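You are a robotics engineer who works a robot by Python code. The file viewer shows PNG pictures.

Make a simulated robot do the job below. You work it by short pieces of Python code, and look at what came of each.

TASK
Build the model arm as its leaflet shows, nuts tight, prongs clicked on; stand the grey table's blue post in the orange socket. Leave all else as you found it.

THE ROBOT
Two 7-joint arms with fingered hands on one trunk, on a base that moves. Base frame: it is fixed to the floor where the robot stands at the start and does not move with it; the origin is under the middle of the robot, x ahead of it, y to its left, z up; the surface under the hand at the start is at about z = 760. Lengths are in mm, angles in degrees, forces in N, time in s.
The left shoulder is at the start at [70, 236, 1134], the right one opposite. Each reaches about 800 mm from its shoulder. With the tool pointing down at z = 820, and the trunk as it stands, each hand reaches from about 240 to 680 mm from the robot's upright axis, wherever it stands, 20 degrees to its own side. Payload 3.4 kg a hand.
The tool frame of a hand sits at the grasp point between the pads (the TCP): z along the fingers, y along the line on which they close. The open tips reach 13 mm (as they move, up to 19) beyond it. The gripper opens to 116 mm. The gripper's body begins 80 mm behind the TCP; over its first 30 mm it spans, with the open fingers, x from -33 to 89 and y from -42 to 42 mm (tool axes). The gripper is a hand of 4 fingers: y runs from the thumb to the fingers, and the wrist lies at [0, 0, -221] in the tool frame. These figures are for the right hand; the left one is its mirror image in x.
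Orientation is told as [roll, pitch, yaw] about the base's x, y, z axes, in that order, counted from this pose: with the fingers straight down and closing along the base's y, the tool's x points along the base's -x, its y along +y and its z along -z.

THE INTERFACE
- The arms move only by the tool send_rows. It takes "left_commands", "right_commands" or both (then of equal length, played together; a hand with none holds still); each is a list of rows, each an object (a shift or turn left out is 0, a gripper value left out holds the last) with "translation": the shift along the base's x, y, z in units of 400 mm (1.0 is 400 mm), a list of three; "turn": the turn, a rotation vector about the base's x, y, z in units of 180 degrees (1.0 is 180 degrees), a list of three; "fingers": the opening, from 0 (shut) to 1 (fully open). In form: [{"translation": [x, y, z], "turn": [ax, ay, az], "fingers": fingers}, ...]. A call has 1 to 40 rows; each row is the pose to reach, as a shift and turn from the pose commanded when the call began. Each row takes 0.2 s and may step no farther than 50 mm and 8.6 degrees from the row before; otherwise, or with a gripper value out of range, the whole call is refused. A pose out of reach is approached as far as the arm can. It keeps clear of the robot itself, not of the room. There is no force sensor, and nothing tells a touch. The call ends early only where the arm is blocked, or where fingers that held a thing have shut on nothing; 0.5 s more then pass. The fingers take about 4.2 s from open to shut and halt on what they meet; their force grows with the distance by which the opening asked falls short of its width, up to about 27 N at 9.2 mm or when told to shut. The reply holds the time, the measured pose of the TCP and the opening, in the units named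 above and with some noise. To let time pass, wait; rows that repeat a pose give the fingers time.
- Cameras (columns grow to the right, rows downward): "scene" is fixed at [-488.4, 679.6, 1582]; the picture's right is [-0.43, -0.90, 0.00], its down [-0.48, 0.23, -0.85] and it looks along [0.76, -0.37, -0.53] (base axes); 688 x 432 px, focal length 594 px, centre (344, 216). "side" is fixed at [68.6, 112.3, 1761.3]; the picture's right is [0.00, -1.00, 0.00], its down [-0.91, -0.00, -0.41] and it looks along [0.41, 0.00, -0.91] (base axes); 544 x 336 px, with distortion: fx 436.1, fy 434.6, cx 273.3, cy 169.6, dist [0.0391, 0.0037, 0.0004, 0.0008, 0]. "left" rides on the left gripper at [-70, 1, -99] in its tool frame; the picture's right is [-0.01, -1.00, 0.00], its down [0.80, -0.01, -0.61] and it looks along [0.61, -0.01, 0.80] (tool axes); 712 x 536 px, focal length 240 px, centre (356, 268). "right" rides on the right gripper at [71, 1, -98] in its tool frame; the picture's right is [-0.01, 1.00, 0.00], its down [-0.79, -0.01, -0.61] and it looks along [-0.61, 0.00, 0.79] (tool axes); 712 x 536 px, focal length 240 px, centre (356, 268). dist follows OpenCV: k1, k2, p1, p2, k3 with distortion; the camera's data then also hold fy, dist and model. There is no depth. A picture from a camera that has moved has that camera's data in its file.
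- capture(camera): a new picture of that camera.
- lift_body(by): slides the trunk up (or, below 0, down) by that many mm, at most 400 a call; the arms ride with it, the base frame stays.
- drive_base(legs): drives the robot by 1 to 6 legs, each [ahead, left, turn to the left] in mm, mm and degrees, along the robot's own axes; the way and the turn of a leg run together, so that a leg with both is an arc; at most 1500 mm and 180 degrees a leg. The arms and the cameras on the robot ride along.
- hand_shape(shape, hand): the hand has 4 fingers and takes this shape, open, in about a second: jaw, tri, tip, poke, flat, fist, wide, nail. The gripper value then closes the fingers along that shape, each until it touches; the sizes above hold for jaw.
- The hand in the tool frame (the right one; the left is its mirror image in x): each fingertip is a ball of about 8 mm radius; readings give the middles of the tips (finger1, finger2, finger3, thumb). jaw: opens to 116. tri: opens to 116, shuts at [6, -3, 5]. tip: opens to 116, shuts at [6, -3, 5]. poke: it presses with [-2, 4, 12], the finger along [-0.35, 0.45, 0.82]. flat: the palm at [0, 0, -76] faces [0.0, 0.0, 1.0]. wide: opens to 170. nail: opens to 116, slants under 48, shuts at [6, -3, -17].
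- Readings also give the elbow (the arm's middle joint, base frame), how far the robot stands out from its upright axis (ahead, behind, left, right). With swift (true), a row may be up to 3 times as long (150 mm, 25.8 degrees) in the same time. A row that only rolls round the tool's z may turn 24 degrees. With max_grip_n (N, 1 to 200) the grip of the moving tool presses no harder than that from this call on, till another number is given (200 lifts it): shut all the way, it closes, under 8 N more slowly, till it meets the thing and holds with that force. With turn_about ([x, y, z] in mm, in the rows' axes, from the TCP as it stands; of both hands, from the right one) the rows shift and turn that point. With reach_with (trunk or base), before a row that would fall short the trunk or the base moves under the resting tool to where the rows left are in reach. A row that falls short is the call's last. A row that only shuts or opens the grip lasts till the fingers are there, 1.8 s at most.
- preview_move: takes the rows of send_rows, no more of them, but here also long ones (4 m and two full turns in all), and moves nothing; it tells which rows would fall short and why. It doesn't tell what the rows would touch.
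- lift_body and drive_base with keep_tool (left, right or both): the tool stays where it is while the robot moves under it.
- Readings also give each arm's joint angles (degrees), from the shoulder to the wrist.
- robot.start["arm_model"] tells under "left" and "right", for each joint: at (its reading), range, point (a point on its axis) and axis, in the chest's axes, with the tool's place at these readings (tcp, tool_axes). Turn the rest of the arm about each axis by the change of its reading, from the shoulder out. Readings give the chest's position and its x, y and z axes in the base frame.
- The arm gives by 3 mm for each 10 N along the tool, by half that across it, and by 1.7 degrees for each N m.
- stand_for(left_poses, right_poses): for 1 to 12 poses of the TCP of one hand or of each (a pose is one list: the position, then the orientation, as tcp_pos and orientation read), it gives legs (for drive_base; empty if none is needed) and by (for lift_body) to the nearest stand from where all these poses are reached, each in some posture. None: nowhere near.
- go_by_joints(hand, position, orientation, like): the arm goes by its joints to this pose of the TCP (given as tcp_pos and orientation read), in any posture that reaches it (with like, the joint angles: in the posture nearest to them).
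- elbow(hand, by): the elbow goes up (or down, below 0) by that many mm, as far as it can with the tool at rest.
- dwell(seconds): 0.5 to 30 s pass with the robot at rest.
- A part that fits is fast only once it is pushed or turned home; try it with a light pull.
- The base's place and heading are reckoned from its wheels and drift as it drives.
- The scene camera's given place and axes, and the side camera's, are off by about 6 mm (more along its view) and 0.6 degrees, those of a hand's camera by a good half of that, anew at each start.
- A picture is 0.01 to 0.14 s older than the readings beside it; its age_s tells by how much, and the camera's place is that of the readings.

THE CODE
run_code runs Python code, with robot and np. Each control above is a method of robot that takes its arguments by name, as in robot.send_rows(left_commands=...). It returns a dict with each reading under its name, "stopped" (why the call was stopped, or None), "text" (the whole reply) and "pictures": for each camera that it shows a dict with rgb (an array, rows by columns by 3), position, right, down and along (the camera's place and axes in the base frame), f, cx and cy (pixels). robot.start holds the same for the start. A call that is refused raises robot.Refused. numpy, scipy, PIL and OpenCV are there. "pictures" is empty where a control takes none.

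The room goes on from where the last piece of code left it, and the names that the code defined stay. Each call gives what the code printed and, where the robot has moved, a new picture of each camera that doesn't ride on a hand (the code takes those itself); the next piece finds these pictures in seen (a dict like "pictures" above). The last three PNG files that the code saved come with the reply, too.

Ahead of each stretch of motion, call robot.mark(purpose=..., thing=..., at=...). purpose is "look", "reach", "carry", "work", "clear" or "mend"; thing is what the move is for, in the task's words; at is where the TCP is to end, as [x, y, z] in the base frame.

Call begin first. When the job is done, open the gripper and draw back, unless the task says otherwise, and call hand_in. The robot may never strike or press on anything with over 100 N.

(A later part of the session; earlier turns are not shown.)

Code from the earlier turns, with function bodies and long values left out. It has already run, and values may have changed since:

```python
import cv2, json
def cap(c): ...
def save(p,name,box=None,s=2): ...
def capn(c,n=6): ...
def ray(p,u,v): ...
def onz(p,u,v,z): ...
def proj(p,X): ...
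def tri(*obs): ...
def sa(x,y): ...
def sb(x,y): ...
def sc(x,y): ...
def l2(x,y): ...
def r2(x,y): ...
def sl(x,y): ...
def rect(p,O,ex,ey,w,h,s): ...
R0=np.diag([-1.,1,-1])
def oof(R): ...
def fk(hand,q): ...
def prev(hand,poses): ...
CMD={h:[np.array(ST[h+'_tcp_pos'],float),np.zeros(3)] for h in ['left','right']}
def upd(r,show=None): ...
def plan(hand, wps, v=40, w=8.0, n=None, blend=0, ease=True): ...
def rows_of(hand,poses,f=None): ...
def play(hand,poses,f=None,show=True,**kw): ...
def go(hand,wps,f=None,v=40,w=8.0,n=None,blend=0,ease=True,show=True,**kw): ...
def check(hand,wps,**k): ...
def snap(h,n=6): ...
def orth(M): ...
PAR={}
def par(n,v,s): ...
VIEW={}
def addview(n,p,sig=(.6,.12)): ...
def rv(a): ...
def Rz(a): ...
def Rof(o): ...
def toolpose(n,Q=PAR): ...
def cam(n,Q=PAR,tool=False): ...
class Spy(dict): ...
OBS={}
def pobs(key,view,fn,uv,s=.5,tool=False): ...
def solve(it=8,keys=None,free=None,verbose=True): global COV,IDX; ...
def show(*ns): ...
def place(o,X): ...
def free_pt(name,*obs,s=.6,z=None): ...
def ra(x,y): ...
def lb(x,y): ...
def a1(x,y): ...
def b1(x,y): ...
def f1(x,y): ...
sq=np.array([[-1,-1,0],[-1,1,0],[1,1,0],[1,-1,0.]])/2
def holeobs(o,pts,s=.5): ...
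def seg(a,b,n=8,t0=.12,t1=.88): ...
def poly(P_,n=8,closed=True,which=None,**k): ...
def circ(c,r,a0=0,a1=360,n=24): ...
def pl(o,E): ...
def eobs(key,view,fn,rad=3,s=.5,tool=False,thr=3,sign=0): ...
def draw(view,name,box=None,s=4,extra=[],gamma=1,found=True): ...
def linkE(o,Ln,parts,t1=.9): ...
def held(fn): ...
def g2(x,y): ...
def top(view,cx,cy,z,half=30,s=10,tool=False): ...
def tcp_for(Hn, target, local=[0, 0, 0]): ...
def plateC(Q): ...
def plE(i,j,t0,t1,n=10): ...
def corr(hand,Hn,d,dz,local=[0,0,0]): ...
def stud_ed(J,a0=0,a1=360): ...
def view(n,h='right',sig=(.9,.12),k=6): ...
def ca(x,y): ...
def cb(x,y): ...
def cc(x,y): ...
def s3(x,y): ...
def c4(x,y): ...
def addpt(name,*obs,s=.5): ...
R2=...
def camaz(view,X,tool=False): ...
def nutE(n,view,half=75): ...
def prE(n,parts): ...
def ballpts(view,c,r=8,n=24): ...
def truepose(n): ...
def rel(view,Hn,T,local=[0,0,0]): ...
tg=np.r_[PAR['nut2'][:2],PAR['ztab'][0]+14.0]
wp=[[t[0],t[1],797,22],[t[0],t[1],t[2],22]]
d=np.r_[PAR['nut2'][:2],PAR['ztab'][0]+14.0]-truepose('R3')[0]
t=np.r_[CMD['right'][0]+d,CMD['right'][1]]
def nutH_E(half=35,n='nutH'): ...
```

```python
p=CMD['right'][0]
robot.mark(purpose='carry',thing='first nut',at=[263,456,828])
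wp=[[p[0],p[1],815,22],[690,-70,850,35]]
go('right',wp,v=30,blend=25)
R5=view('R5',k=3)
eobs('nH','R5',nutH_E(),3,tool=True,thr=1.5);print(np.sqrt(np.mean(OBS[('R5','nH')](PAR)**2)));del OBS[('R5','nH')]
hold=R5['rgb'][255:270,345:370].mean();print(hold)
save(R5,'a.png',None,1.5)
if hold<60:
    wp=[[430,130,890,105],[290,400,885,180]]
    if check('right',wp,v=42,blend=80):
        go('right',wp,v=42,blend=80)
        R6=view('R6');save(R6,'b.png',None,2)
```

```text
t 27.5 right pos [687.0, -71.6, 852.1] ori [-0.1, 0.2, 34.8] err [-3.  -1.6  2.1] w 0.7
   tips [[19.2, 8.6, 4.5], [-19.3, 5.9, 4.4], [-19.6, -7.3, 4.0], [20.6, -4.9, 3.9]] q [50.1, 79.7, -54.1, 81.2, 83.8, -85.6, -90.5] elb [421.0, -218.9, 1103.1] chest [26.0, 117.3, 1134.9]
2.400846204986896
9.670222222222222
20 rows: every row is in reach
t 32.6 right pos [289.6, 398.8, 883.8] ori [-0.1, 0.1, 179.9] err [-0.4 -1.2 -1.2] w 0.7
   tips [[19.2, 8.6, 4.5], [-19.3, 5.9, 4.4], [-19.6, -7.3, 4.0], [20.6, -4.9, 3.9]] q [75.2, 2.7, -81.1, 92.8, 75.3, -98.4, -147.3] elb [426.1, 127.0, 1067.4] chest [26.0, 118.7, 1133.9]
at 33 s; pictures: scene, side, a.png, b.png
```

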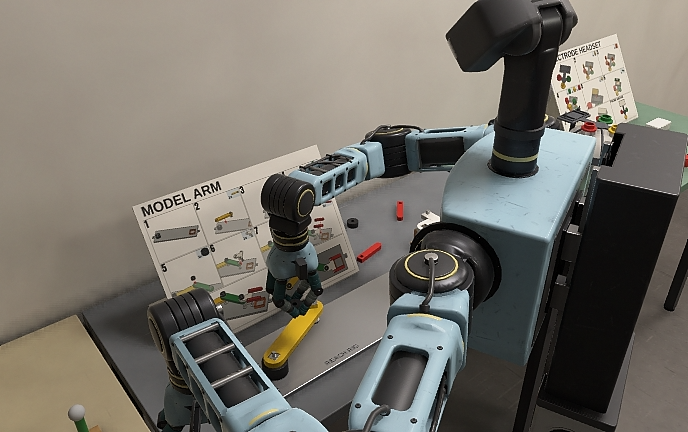

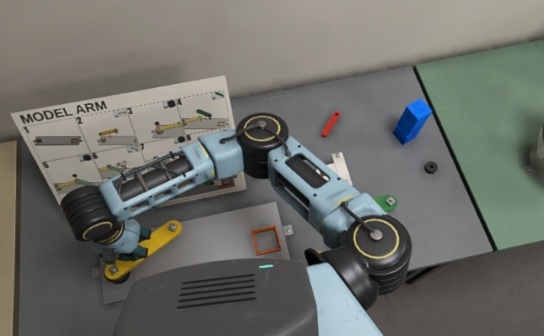

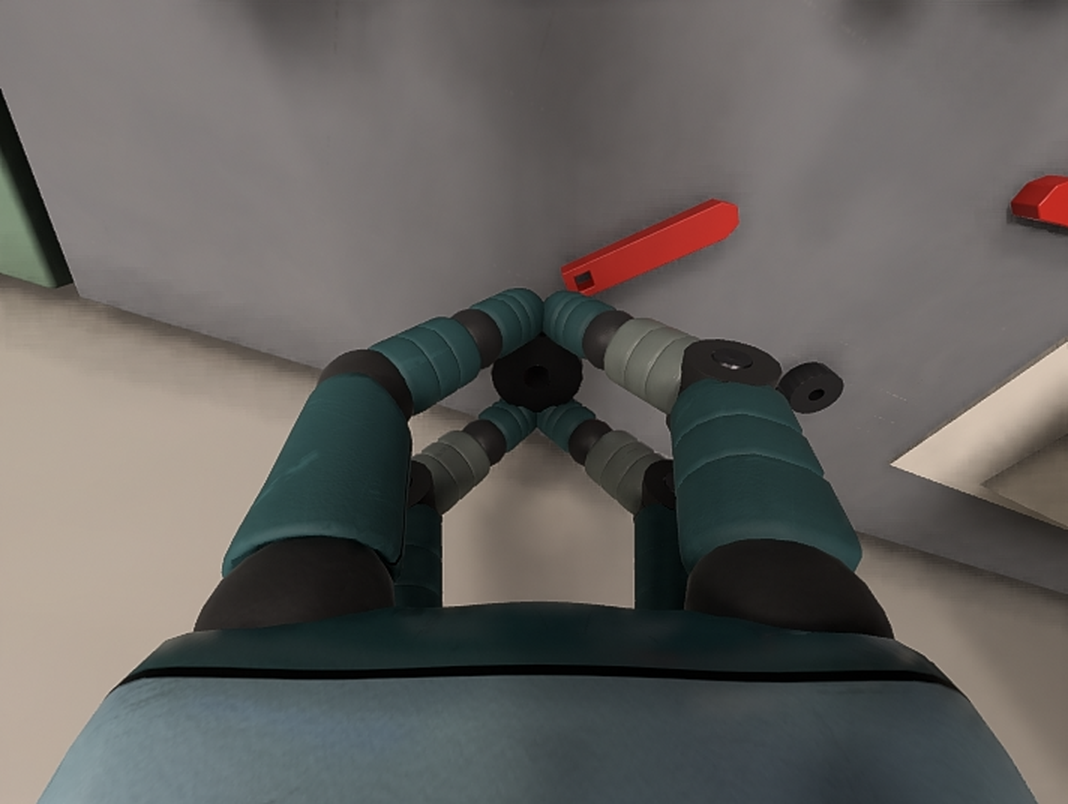

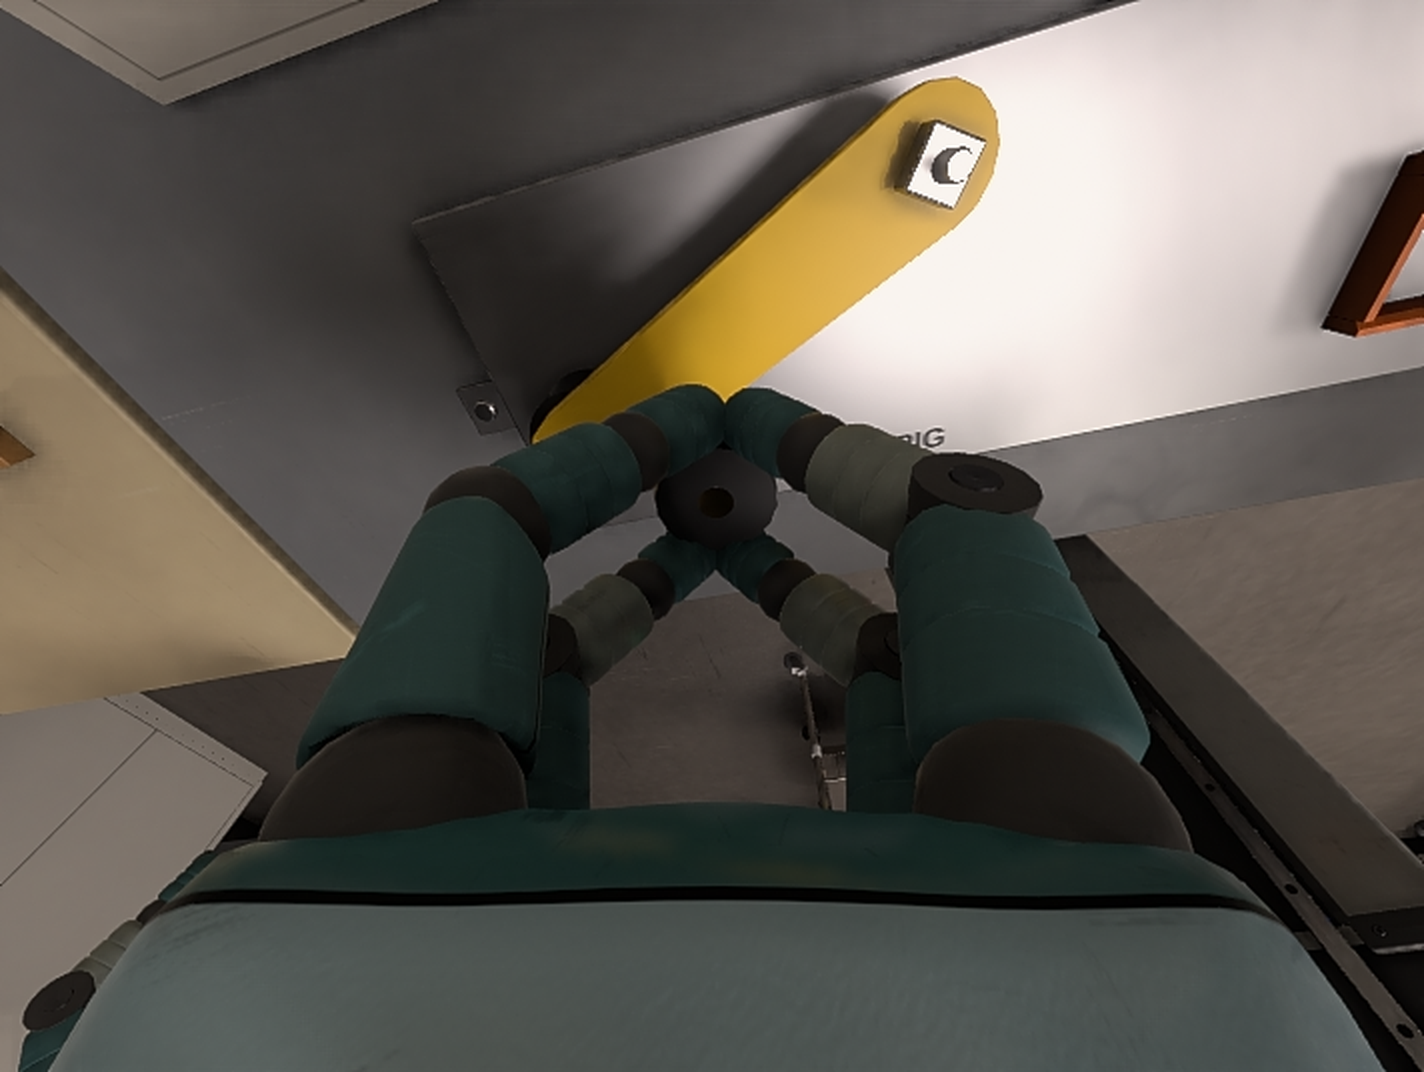

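```python
def local(v,extra=[],verbose=True): solve(keys=[k for k in OBS if k[0]==v],free=['v_'+v]+extra,verbose=verbose)
def pegT(Q,o,Ln,a):
    return np.r_[place(Q[o],[Q[Ln][0],0,0])[0],Q[o][3]+Q[a][0]]
def pegE(o,Ln,a,which=None): return lambda Q:pl(pegT(Q,o,Ln,a),poly(sq*Q['pegt'][0]+[0,0,Q['pegh'][0]],6,which=which))
par('pegt',15,1)
addpt('screw2',(R6,484/2,411/2))
for rad in(5,3,2):
    eobs('p1','R6',plE(2,0,.02,.35),rad);eobs('p1b','R6',plE(2,0,.5,.6,5),rad);eobs('p2','R6',plE(2,3,.03,.35),rad);eobs('p3','R6',plE(3,1,.5,.98,14),rad)
    eobs('y','R6',lambda Q:pl(Q['yelP'],np.concatenate([seg([0,Q['hw'][0],0],[150,Q['hw'][0],0],14,.05,.95),seg([0,-Q['hw'][0],0],[150,-Q['hw'][0],0],14,.42,.95)])),rad)
    local('R6',verbose=False)
eobs('peg','R6',pegE('yelP','Ly','ay'),2.5)
def nutH_E(n='nutH'):
    return held(lambda Q:np.concatenate([circ(Q[n][:3],Q['nutr'][0],55,105,6),circ(Q[n][:3],Q['nutr'][0],-105,-55,6),circ(Q[n][:3],Q['nuthr'][0],-120,120,12)]))
del OBS[('R4','nH')]
eobs('nH','R6',nutH_E(),2.5,tool=True,thr=1.5)
solve()
show('m_right','e2','v_R6','J1','yelP','ay','pegh','pegt','nutH','plate','zplate')
draw('R6','a.png',(180,0,712,300),3,gamma=.7)
d=rel('R6','nutH',PAR['J1']+[0,0,PAR['studh'][0],0],[0,0,-14]);print(d)
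```

```text
rms {('L1', 'yelhole'): 1.4, ('S', 'yelstud'): 1.5, ('S', 'grnstud'): 1.5, ('L', 'tc'): 1.4, ('L2', 'grnhole'): 2.4, ('L3', 'peg'): 1.4, ('L4', 'stud'): 1.9, ('R1', 'ystud'): 1.4, ('R1', 'p1'): 1.4, ('R6', 'p1'): 1.9, ('R6', 'y'): 1.4}
m_right [-7.64 -1.24  2.08  0.33  0.31 -0.2 ] +- [0.4  0.35 0.43 0.08 0.11 0.09]
e2 [ 0.76  0.99  0.67 -0.06  0.01 -0.04] +- [0.65 0.71 0.73 0.08 0.11 0.11]
v_R6 [290.26 399.11 885.23  -0.02   0.17 179.95] +- [0.73 0.74 0.67 0.1  0.11 0.08]
J1 [262.83 455.59 793.59 -51.8 ] +- [0.55 0.54 0.79 0.69]
yelP [262.82 456.18 805.42 -52.     0.17  -0.68] +- [0.56 0.54 0.78 0.11 0.27 0.26]
ay [-54.82] +- [0.73]
pegh [10.8] +- [0.49]
pegt [14.59] +- [0.11]
nutH [-0.16 -0.22  0.01  0.  ] +- [0.51 0.29 0.6  0.  ]
plate [314.43 293.69 768.87 -77.52] +- [0.45 0.44 0.63 0.08]
zplate [768.87] +- [0.63]
[-28.54  55.12 -57.13 128.29]
at 33 s; pictures: a.png
```

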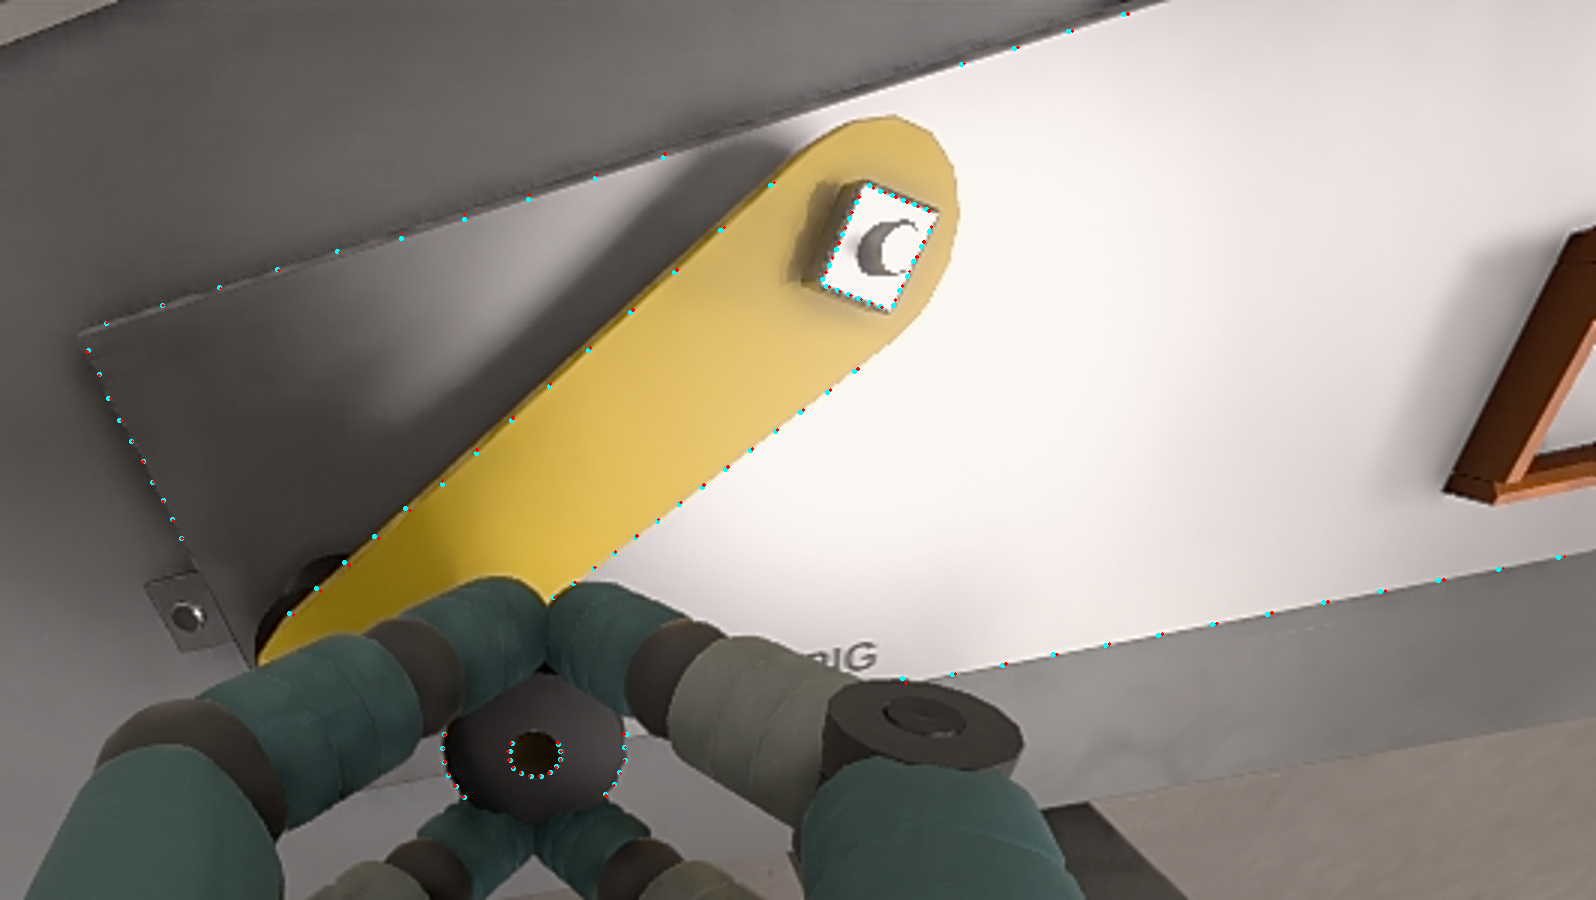

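```python
OBS.pop(('L4','stud'));OBS.pop(('L2','grnhole'))
solve(it=15);show('m_right','v_R6','J1','yelP','nutH')
d=rel('R6','nutH',PAR['J1']+[0,0.2,PAR['studh'][0],0],[0,0,-14]);print(d)
t=CMD['right'][0]+d[:3]+[0,0,3.5]
wp=[[t[0],t[1],t[2]+18,192],[t[0],t[1],t[2],192]]
go('right',wp,v=25,blend=12)
R7=view('R7');L8=view('L8','left')
def yelE(a0,a1,b0,b1,n=10,o='yelP',Ln=150): return lambda Q:pl(Q[o],np.concatenate([seg([0,Q['hw'][0],0],[Ln,Q['hw'][0],0],n,a0,a1),seg([0,-Q['hw'][0],0],[Ln,-Q['hw'][0],0],n,b0,b1)]))
draw('R7','a.png',None,2,gamma=.7,extra=[(yelE(0,1,0,1,11)(PAR)[:,0],False),(poly(plateC(PAR)[[0,1,3,2]],21,t0=0,t1=1)[:,0],False)])
draw('L8','b.png',(250,310,340,410),10,gamma=.6)
```

```text
rms {('L1', 'yelhole'): 1.5, ('S', 'yelstud'): 1.5, ('S', 'grnstud'): 1.5, ('L', 'tc'): 1.5, ('L3', 'peg'): 1.4, ('R1', 'ystud'): 1.4, ('R1', 'p1'): 1.4, ('R6', 'p1'): 1.9, ('R6', 'y'): 1.4}
m_right [-7.63 -1.24  2.08  0.33  0.31 -0.2 ] +- [0.4  0.35 0.43 0.08 0.11 0.09]
v_R6 [290.26 399.13 885.24  -0.02   0.17 179.95] +- [0.73 0.74 0.67 0.1  0.11 0.08]
J1 [262.87 455.53 793.62 -51.99] +- [0.56 0.55 0.79 0.68]
yelP [262.8  456.17 805.45 -51.99   0.17  -0.66] +- [0.56 0.54 0.78 0.11 0.27 0.26]
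nutH [-0.17 -0.22  0.    0.  ] +- [0.51 0.29 0.6  0.  ]
[-28.49  55.26 -57.07 128.09]
t 34.1 right pos [260.8, 453.9, 830.9] ori [0.3, 0.0, -168.1] err [-0.71 -1.36 -0.53] w 0.7
   tips [[19.2, 8.6, 4.5], [-19.3, 5.9, 4.4], [-19.6, -7.3, 4.0], [20.6, -4.9, 3.9]] q [72.5, -10.8, -86.8, 73.3, 71.6, -91.3, -163.8] elb [375.2, 171.8, 1056.1] chest [25.9, 119.0, 1134.0]
at 34 s; pictures: scene, side, a.png, b.png
```

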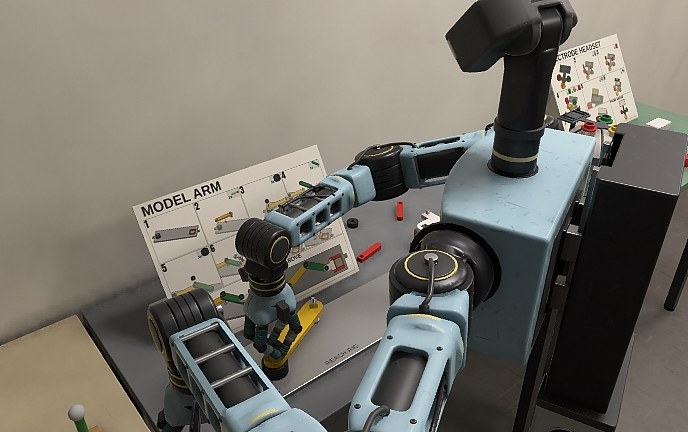

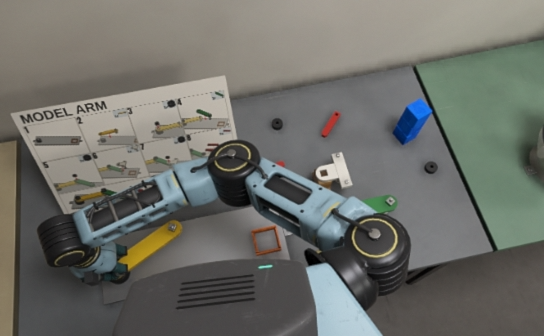

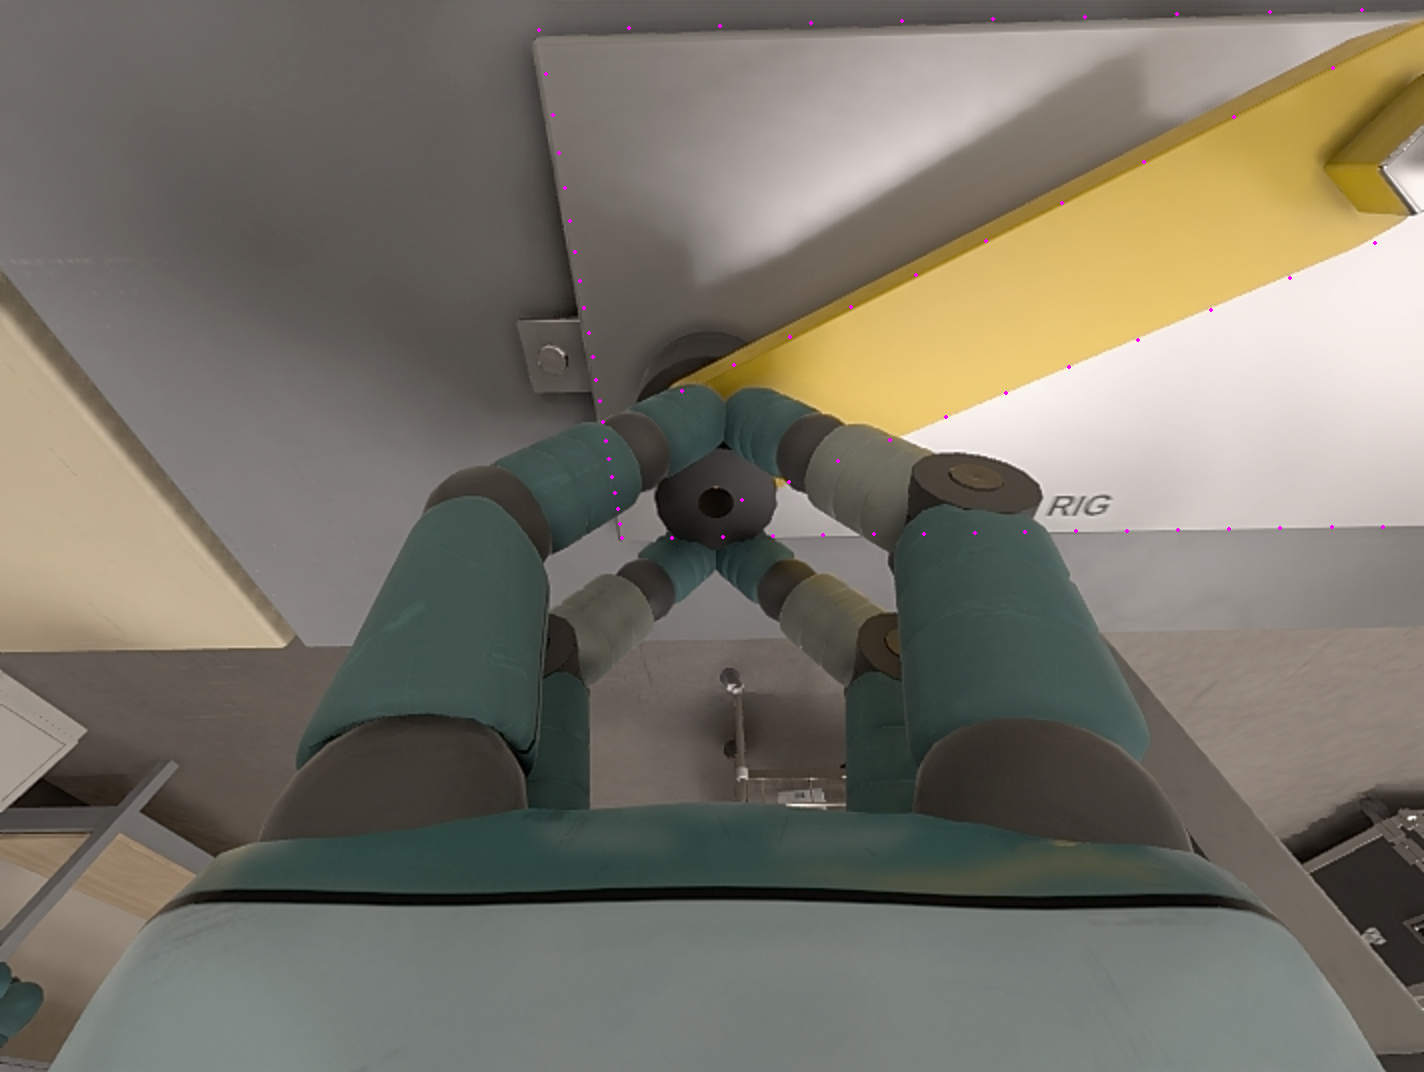

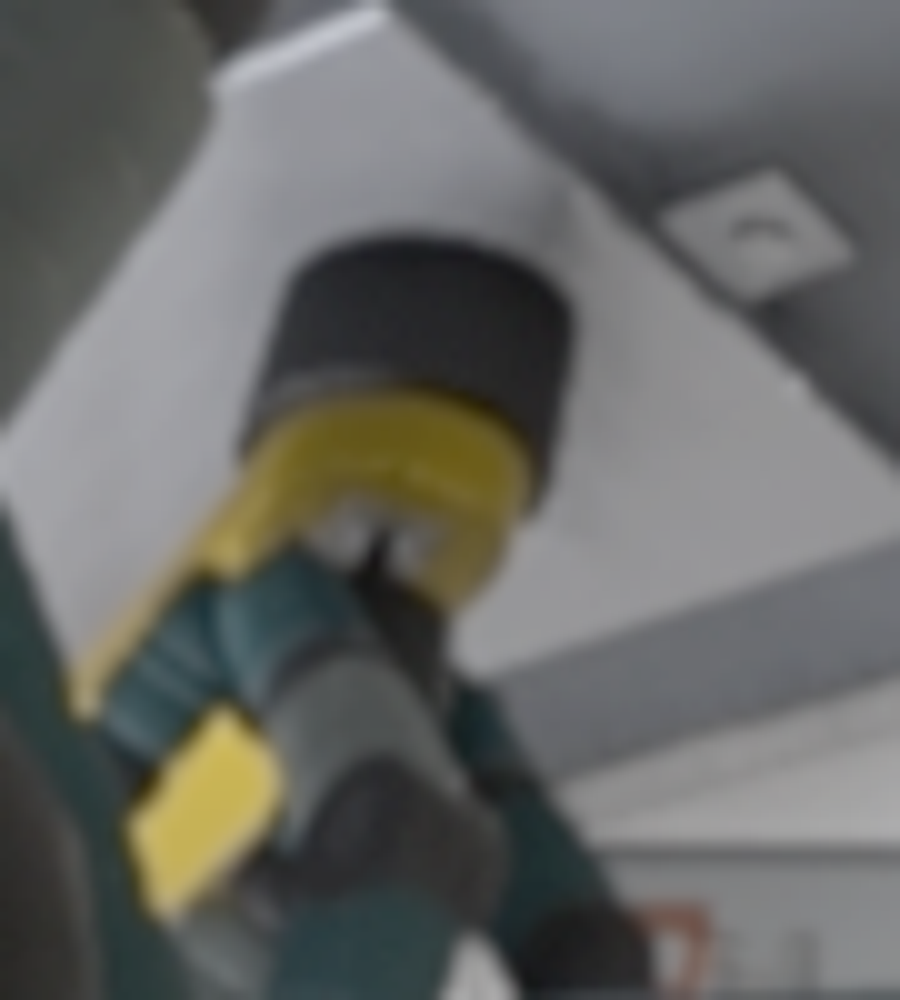

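```python
par('baser',24,1.5)
def baseE(a0,a1,bottom=False,n=12): return lambda Q:circ(np.r_[Q['J1'][:2],Q['zplate'][0] if bottom else Q['J1'][2]-.3],Q['baser'][0],a0,a1,n)
def reweight(k,f):
    g=OBS[k];OBS[k]=lambda Q:g(Q)*f
for k in list(OBS):
    if k[1] in('p1','p1b','p2','p3'): reweight(k,.35)
eobs('base','L6',baseE(128-95,128+95,n=20),3);eobs('stud','L6',stud_ed('J1'),1.2,thr=1.5,s=.8)
par('scr',PAR['screw2'],3)
addpt('screw2',(R7,551/2,360/2))
for rad in(4,2):
    eobs('p2','R7',plE(2,3,.03,.4),rad,s=1.5);eobs('p3','R7',plE(3,1,.45,.75),rad,s=1.)
    eobs('y','R7',yelE(.12,.9,.35,.95,14),rad)
    local('R7')
eobs('bb','R7',baseE(-10,75,True),3,thr=1.5);eobs('bt','R7',baseE(10,55),2.5,thr=1.5)
solve();show('m_right','v_R7','J1','yelP','nutH','baser','pdim','zplate','hw','Ly')
print(rel('R7','nutH',PAR['J1']+[0,0,PAR['studh'][0],0],[0,0,-14]))
draw('R7','a.png',(240,130,440,290),7,gamma=.6);draw('L6','b.png',(300,20,400,130),8,gamma=.7)
```

```text
rms {('R7', 'screw2'): 1.8}
rms {('R7', 'screw2'): 2.1}
rms {('L1', 'yelhole'): 1.5, ('S', 'yelstud'): 1.4, ('S', 'grnstud'): 1.4, ('L', 'tc'): 1.5, ('L3', 'peg'): 1.4, ('R6', 'y'): 1.4}
m_right [-7.31 -1.13  2.13  0.3   0.21 -0.19] +- [0.4  0.36 0.43 0.08 0.11 0.08]
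v_R7 [262.15 453.53 831.69   0.33  -0.04 191.91] +- [0.6  0.59 0.6  0.11 0.11 0.09]
J1 [262.82 455.8  794.43 -51.99] +- [0.55 0.53 0.69 0.68]
yelP [262.73 456.3  806.53 -51.93   0.49  -0.14] +- [0.56 0.53 0.71 0.11 0.26 0.21]
nutH [-0.3  -0.07  0.03  0.  ] +- [0.5  0.29 0.6  0.  ]
baser [23.77] +- [0.11]
pdim [417.72 147.69] +- [0.59 0.41]
zplate [768.75] +- [0.65]
hw [18.9] +- [0.04]
Ly [150.] +- [0.34]
[ -1.09   1.52  -2.61 116.15]
at 34 s; pictures: a.png, b.png
```

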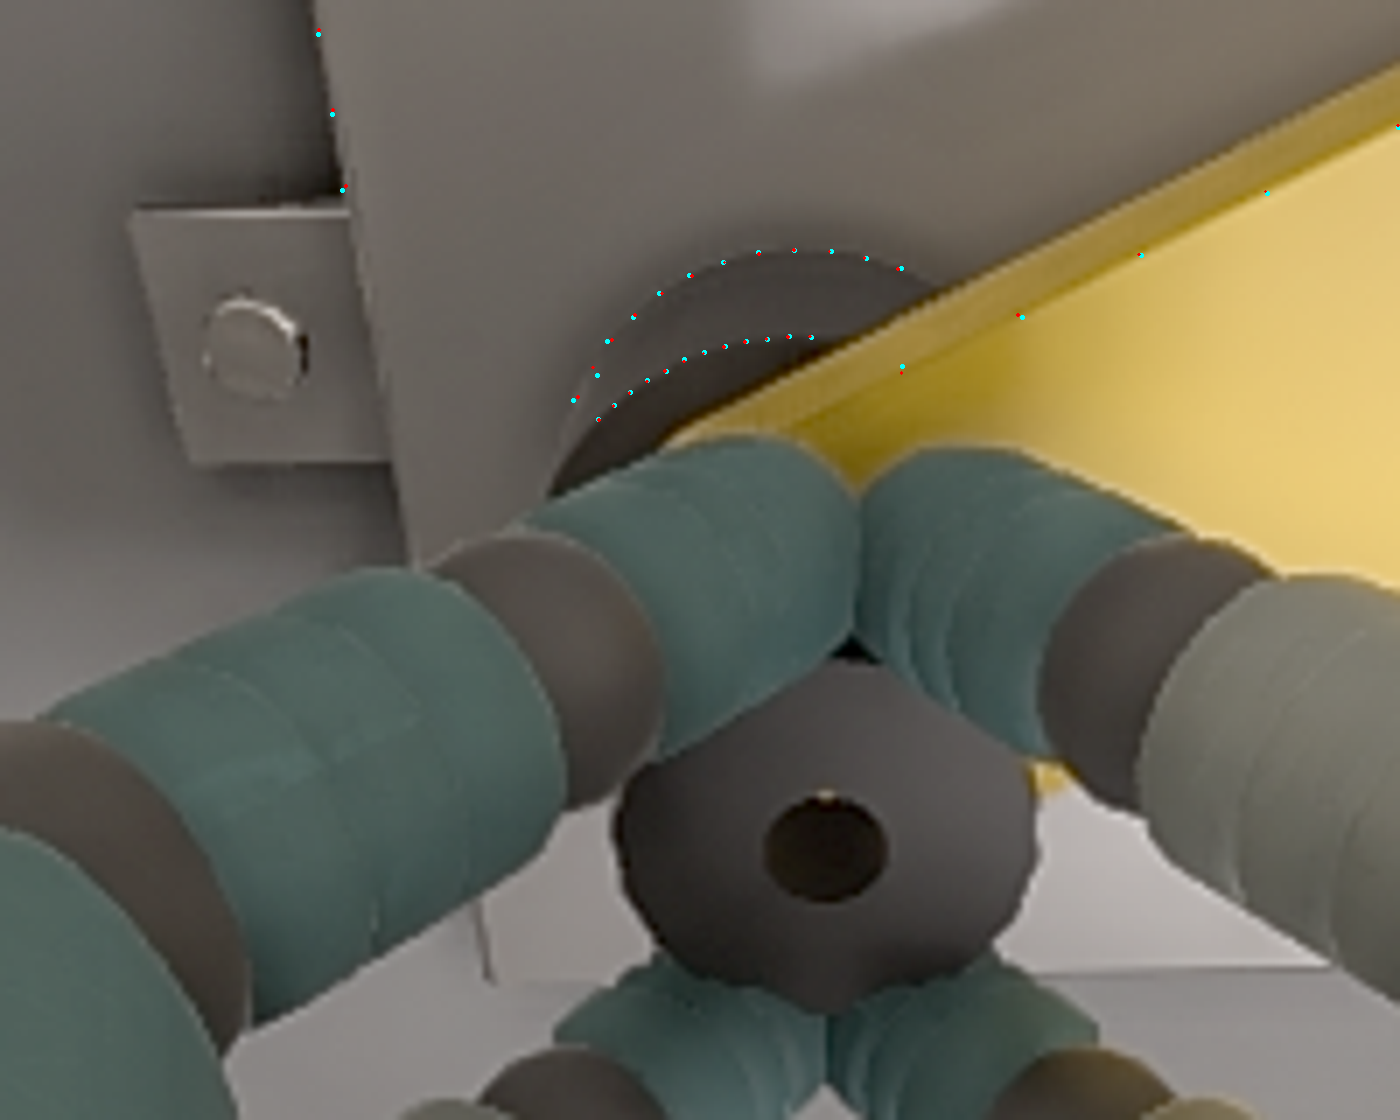

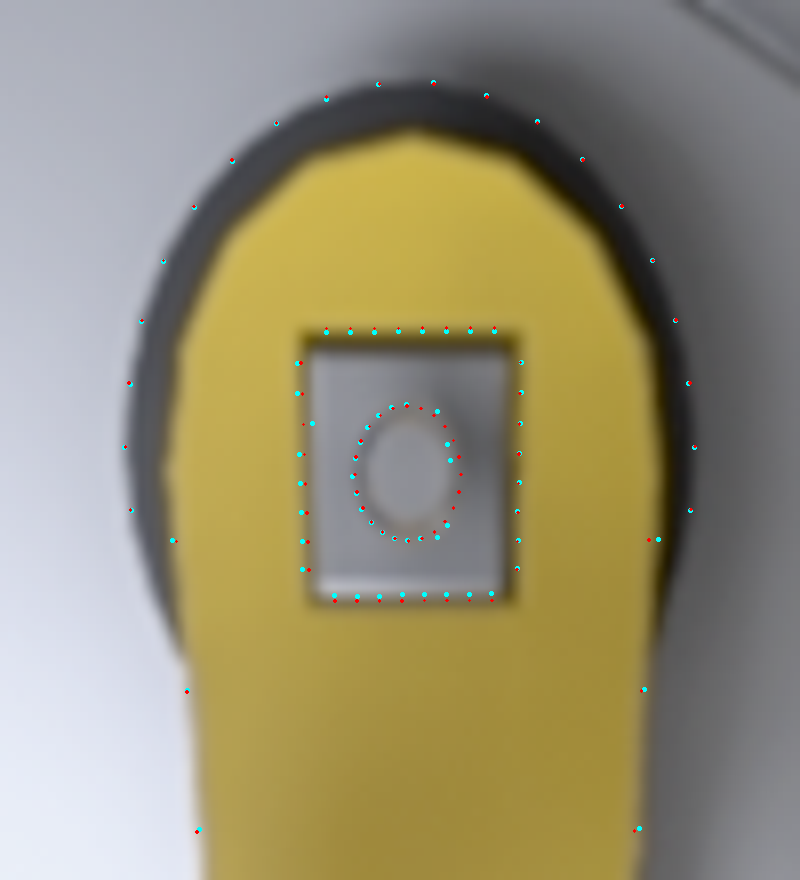

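```python
d=rel('R7','nutH',PAR['J1']+[0,0,PAR['studh'][0],0],[0,0,-14])
t=np.r_[CMD['right'][0]+[d[0],d[1],0],CMD['right'][1]]
play('right',np.array([t+[0,0,z,0,0,0] for z in(0,-1,-2.5,-4,-5.2,-6)]))
def fitJ1(v):
    par('nutH'+v,PAR['nutH'],[.7,1,2,.001])
    for rad in(6,3,2):
        eobs('p2',v,plE(2,3,.08,.4),rad,s=1.5);eobs('p3',v,plE(3,1,.45,.75),rad,s=1.)
        eobs('y',v,yelE(.15,.8,.35,.9,14),rad)
        if rad<4: eobs('bb',v,baseE(-10,75,True),rad,thr=1.5);eobs('bt',v,baseE(10,50),rad,thr=1.5)
        eobs('nH',v,nutH_E('nutH'+v),min(rad,3),tool=True,thr=1.5)
        local(v,['nutH'+v],verbose=rad==2)
    print('tcp',truepose(v)[0],'nutH',PAR['nutH'+v],'to seat',rel(v,'nutH'+v,PAR['J1']+[0,0,12,0],[0,0,-14]))
R8=view('R8');fitJ1('R8');print(truepose('R7')[0])
draw('R8','a.png',(240,130,440,290),7,gamma=.6)
```

```text
t 35.5 right pos [260.1, 455.0, 826.7] ori [0.3, 0.0, -168.1] err [-0.32 -1.78  1.27] w 0.7
   tips [[19.2, 8.6, 4.5], [-19.3, 5.9, 4.4], [-19.2, -5.7, 3.8], [20.6, -4.9, 3.9]] q [72.1, -11.2, -87.2, 72.3, 71.3, -90.7, -164.2] elb [375.9, 170.5, 1054.2] chest [25.6, 118.8, 1133.9]
rms {}
tcp [262.82 455.84 826.36] nutH [-0.22  0.   -0.04  0.  ] to seat [ -0.2    0.    -5.89 116.16]
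[263.64 454.25 832.09]
at 36 s; pictures: scene, side, a.png
```

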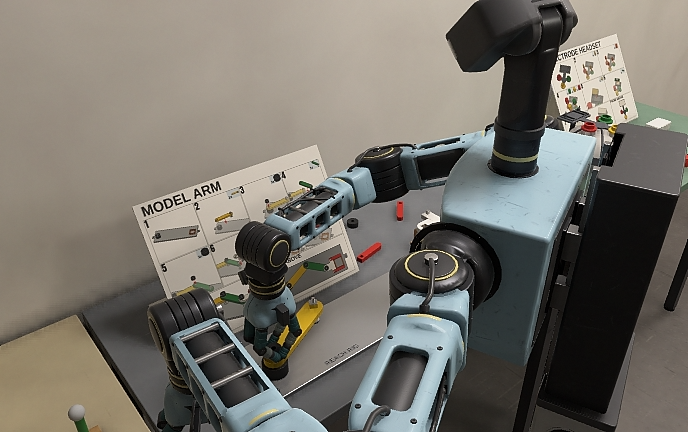

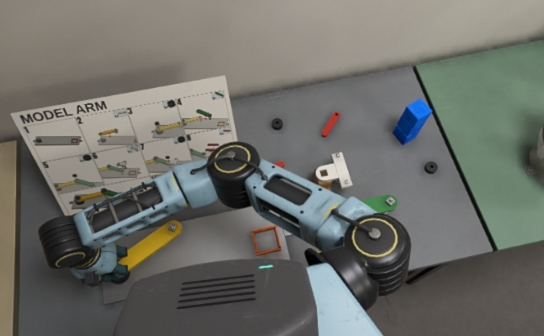

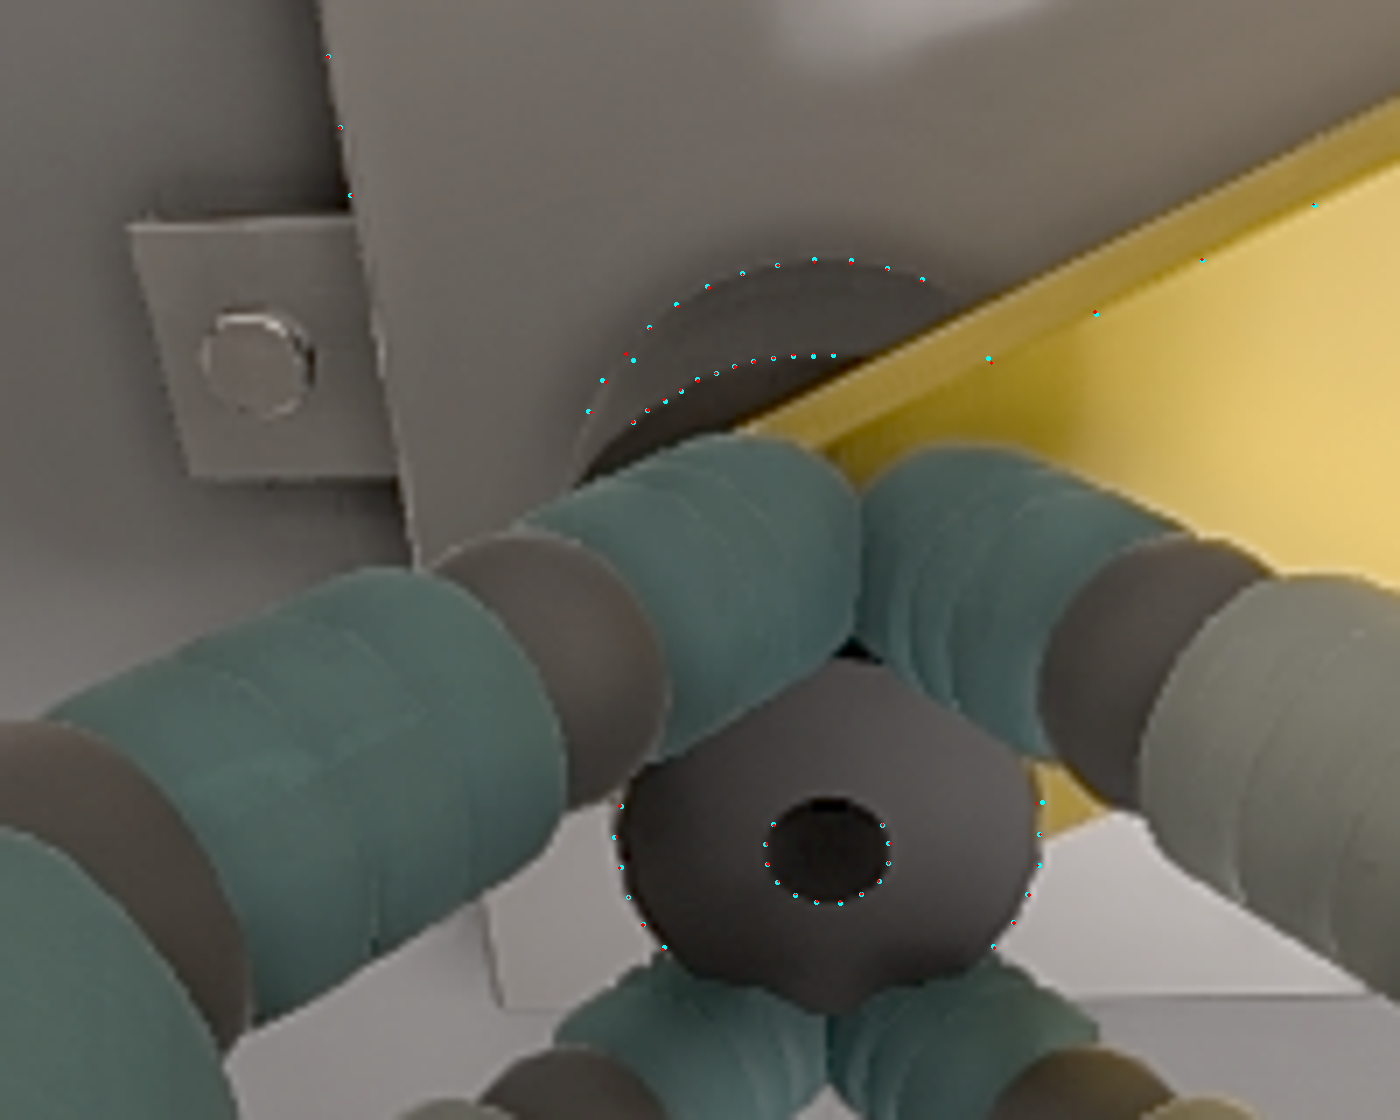

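```python
HM=np.zeros((536,712),np.uint8)
cv2.fillPoly(HM,[(np.array([(722,385),(690,375),(640,398),(600,415),(560,420),(500,455),(450,465),(420,500),(290,755),(250,840),(150,910),(40,1072),(1390,1072),(1290,920),(1195,840),(1160,740),(1050,500),(1000,450),(930,445),(870,415),(810,400),(760,378)])/2).astype(np.int32)],1)
HM=cv2.dilate(HM,np.ones((9,9),np.uint8))
def stadium_hit(o,Ln,A,B):
    # does segment A->B (N,3) pass the link prism (pose o, top at o[2], 12 thick)?
    Ri=Rz(-o[3]);hit=np.zeros(len(A),bool)
    for z in np.linspace(o[2]-11.5,o[2],6):
        t=(z-A[:,2])/(B[2]-A[:,2]);X=(A+(B-A)*t[:,None]-o[:3])@Ri.T
        dd=np.hypot(X[:,0]-np.clip(X[:,0],0,Ln),X[:,1]);hit|=(dd<21)&(z>A[:,2]+1.5)
    return hit
OCC=[('yelP',150)]
def visible(v,fn,mask=None):
    E=fn(PAR);c=cam(v);A=E[:,0];uv=proj(c,A);ok=((A-c['position'])@c['along']>20)&(uv[:,0]>5)&(uv[:,0]<707)&(uv[:,1]>5)&(uv[:,1]<531)
    m=HM if mask is None else mask
    ok&=m[np.clip(uv[:,1],0,535).astype(int),np.clip(uv[:,0],0,711).astype(int)]==0
    for o,Ln in OCC: ok&=~stadium_hit(PAR[o],Ln,A,c['position'])
    return (lambda Q:fn(Q)[ok]) if ok.sum() else None
def vobs(key,v,fn,rad,mask=None,**k):
    f=visible(v,fn,mask)
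    if f: eobs(key,v,f,rad,**k)
    else: OBS.pop((v,key),None)
def roundE(o,x0=0,sgn=-1):
    a=np.radians(np.linspace(-90,90,9))
    return lambda Q:pl(Q[o],poly(np.c_[x0+sgn*np.cos(a)*19,np.sin(a)*19,0*a],2,closed=False,t0=.3,t1=.7))
def plate_far(v):
    c=cam(v)['position'];C_=plateC(PAR);out=[]
    for i,j in[(0,1),(1,3),(3,2),(2,0)]:
        m=(C_[i]+C_[j])/2;nrm=m-PAR['plate'][:3]
        if (c-m)@nrm<0: out.append((i,j))
    return out
def fitrig(v,nut=True,mask=None,rads=(7,4,2)):
    ex=[]
    if nut: par('nutH'+v,PAR['nutH'],[.7,1,2,.001]);ex=['nutH'+v]
    az=camaz(v,PAR['J1'])
    for rad in rads:
        for i,j in plate_far(v): vobs('p%d%d'%(i,j),v,plE(i,j,.03,.97,12 if i+j in(1,5) else 30),rad,mask,s=1.5)
        for o,Ln in OCC[:2]:
            vobs(o,v,yelE(.03,.97,.03,.97,18,o,Ln),rad,mask);vobs(o+'r',v,roundE(o),min(rad,3),mask,s=.8)
        if rad<5 and np.linalg.norm((cam(v)['position']-PAR['J1'][:3])[:2])>45: vobs('bb',v,baseE(az-60,az+60,True),rad,mask,thr=1.5,s=.7)
        if nut: eobs('nH',v,nutH_E('nutH'+v),min(rad,3),tool=True,thr=1.5)
        local(v,ex,verbose=rad==rads[-1])
    print('tcp',truepose(v)[0],'cmd',VIEW[v]['cmd'],'ori',PAR['v_'+v][3:])
    if nut: print('nutH',PAR['nutH'+v],'to seat',rel(v,'nutH'+v,SEAT(),[0,0,-14])[:3])
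SEAT=lambda:PAR['J1']+[0,0,12,0]
def screw(deg,dz,pre=0,w=20,f=None,**kw):
    p,o=CMD['right'];a=np.r_[p,o];ps=[]
    if pre: a=a+[0,0,pre,0,0,0];ps.append(a)
    n=int(np.ceil(abs(deg)/w))
    ps+=[a+np.array([0,0,dz,0,0,-deg])*(i+1)/n for i in range(n)]
    return play('right',np.array(ps),f,**kw)
robot.mark(purpose='work',thing='first nut',at=[263,456,820])
r=screw(160,-1.0,-1.2)
R9=view('R9');fitrig('R9');draw('R9','a.png',None,2,gamma=.7);draw('R9','b.png',(310,200,410,290),10,gamma=.5,found=False)
```

```text
t 37.9 right pos [260.1, 454.4, 825.7] ori [-0.2, 0.1, 32.1] err [-0.32 -2.38  2.47] w 0.9
   tips [[19.9, 7.7, 4.4], [-19.3, 5.9, 4.4], [-19.2, -5.7, 3.8], [20.6, -4.9, 3.9]] q [58.7, -13.7, -73.0, 71.9, 52.7, -101.2, -10.3] elb [350.1, 165.2, 1004.3] chest [25.6, 118.3, 1133.4]
rms {}
tcp [262.65 456.48 826.16] cmd [260.42 456.78 823.23   0.     0.    32.  ] ori [-0.25  0.12 32.41]
nutH [-0.24 -0.38  0.37  0.  ] to seat [ 0.18 -0.14 -6.09]
at 38 s; pictures: scene, side, a.png, b.png
```

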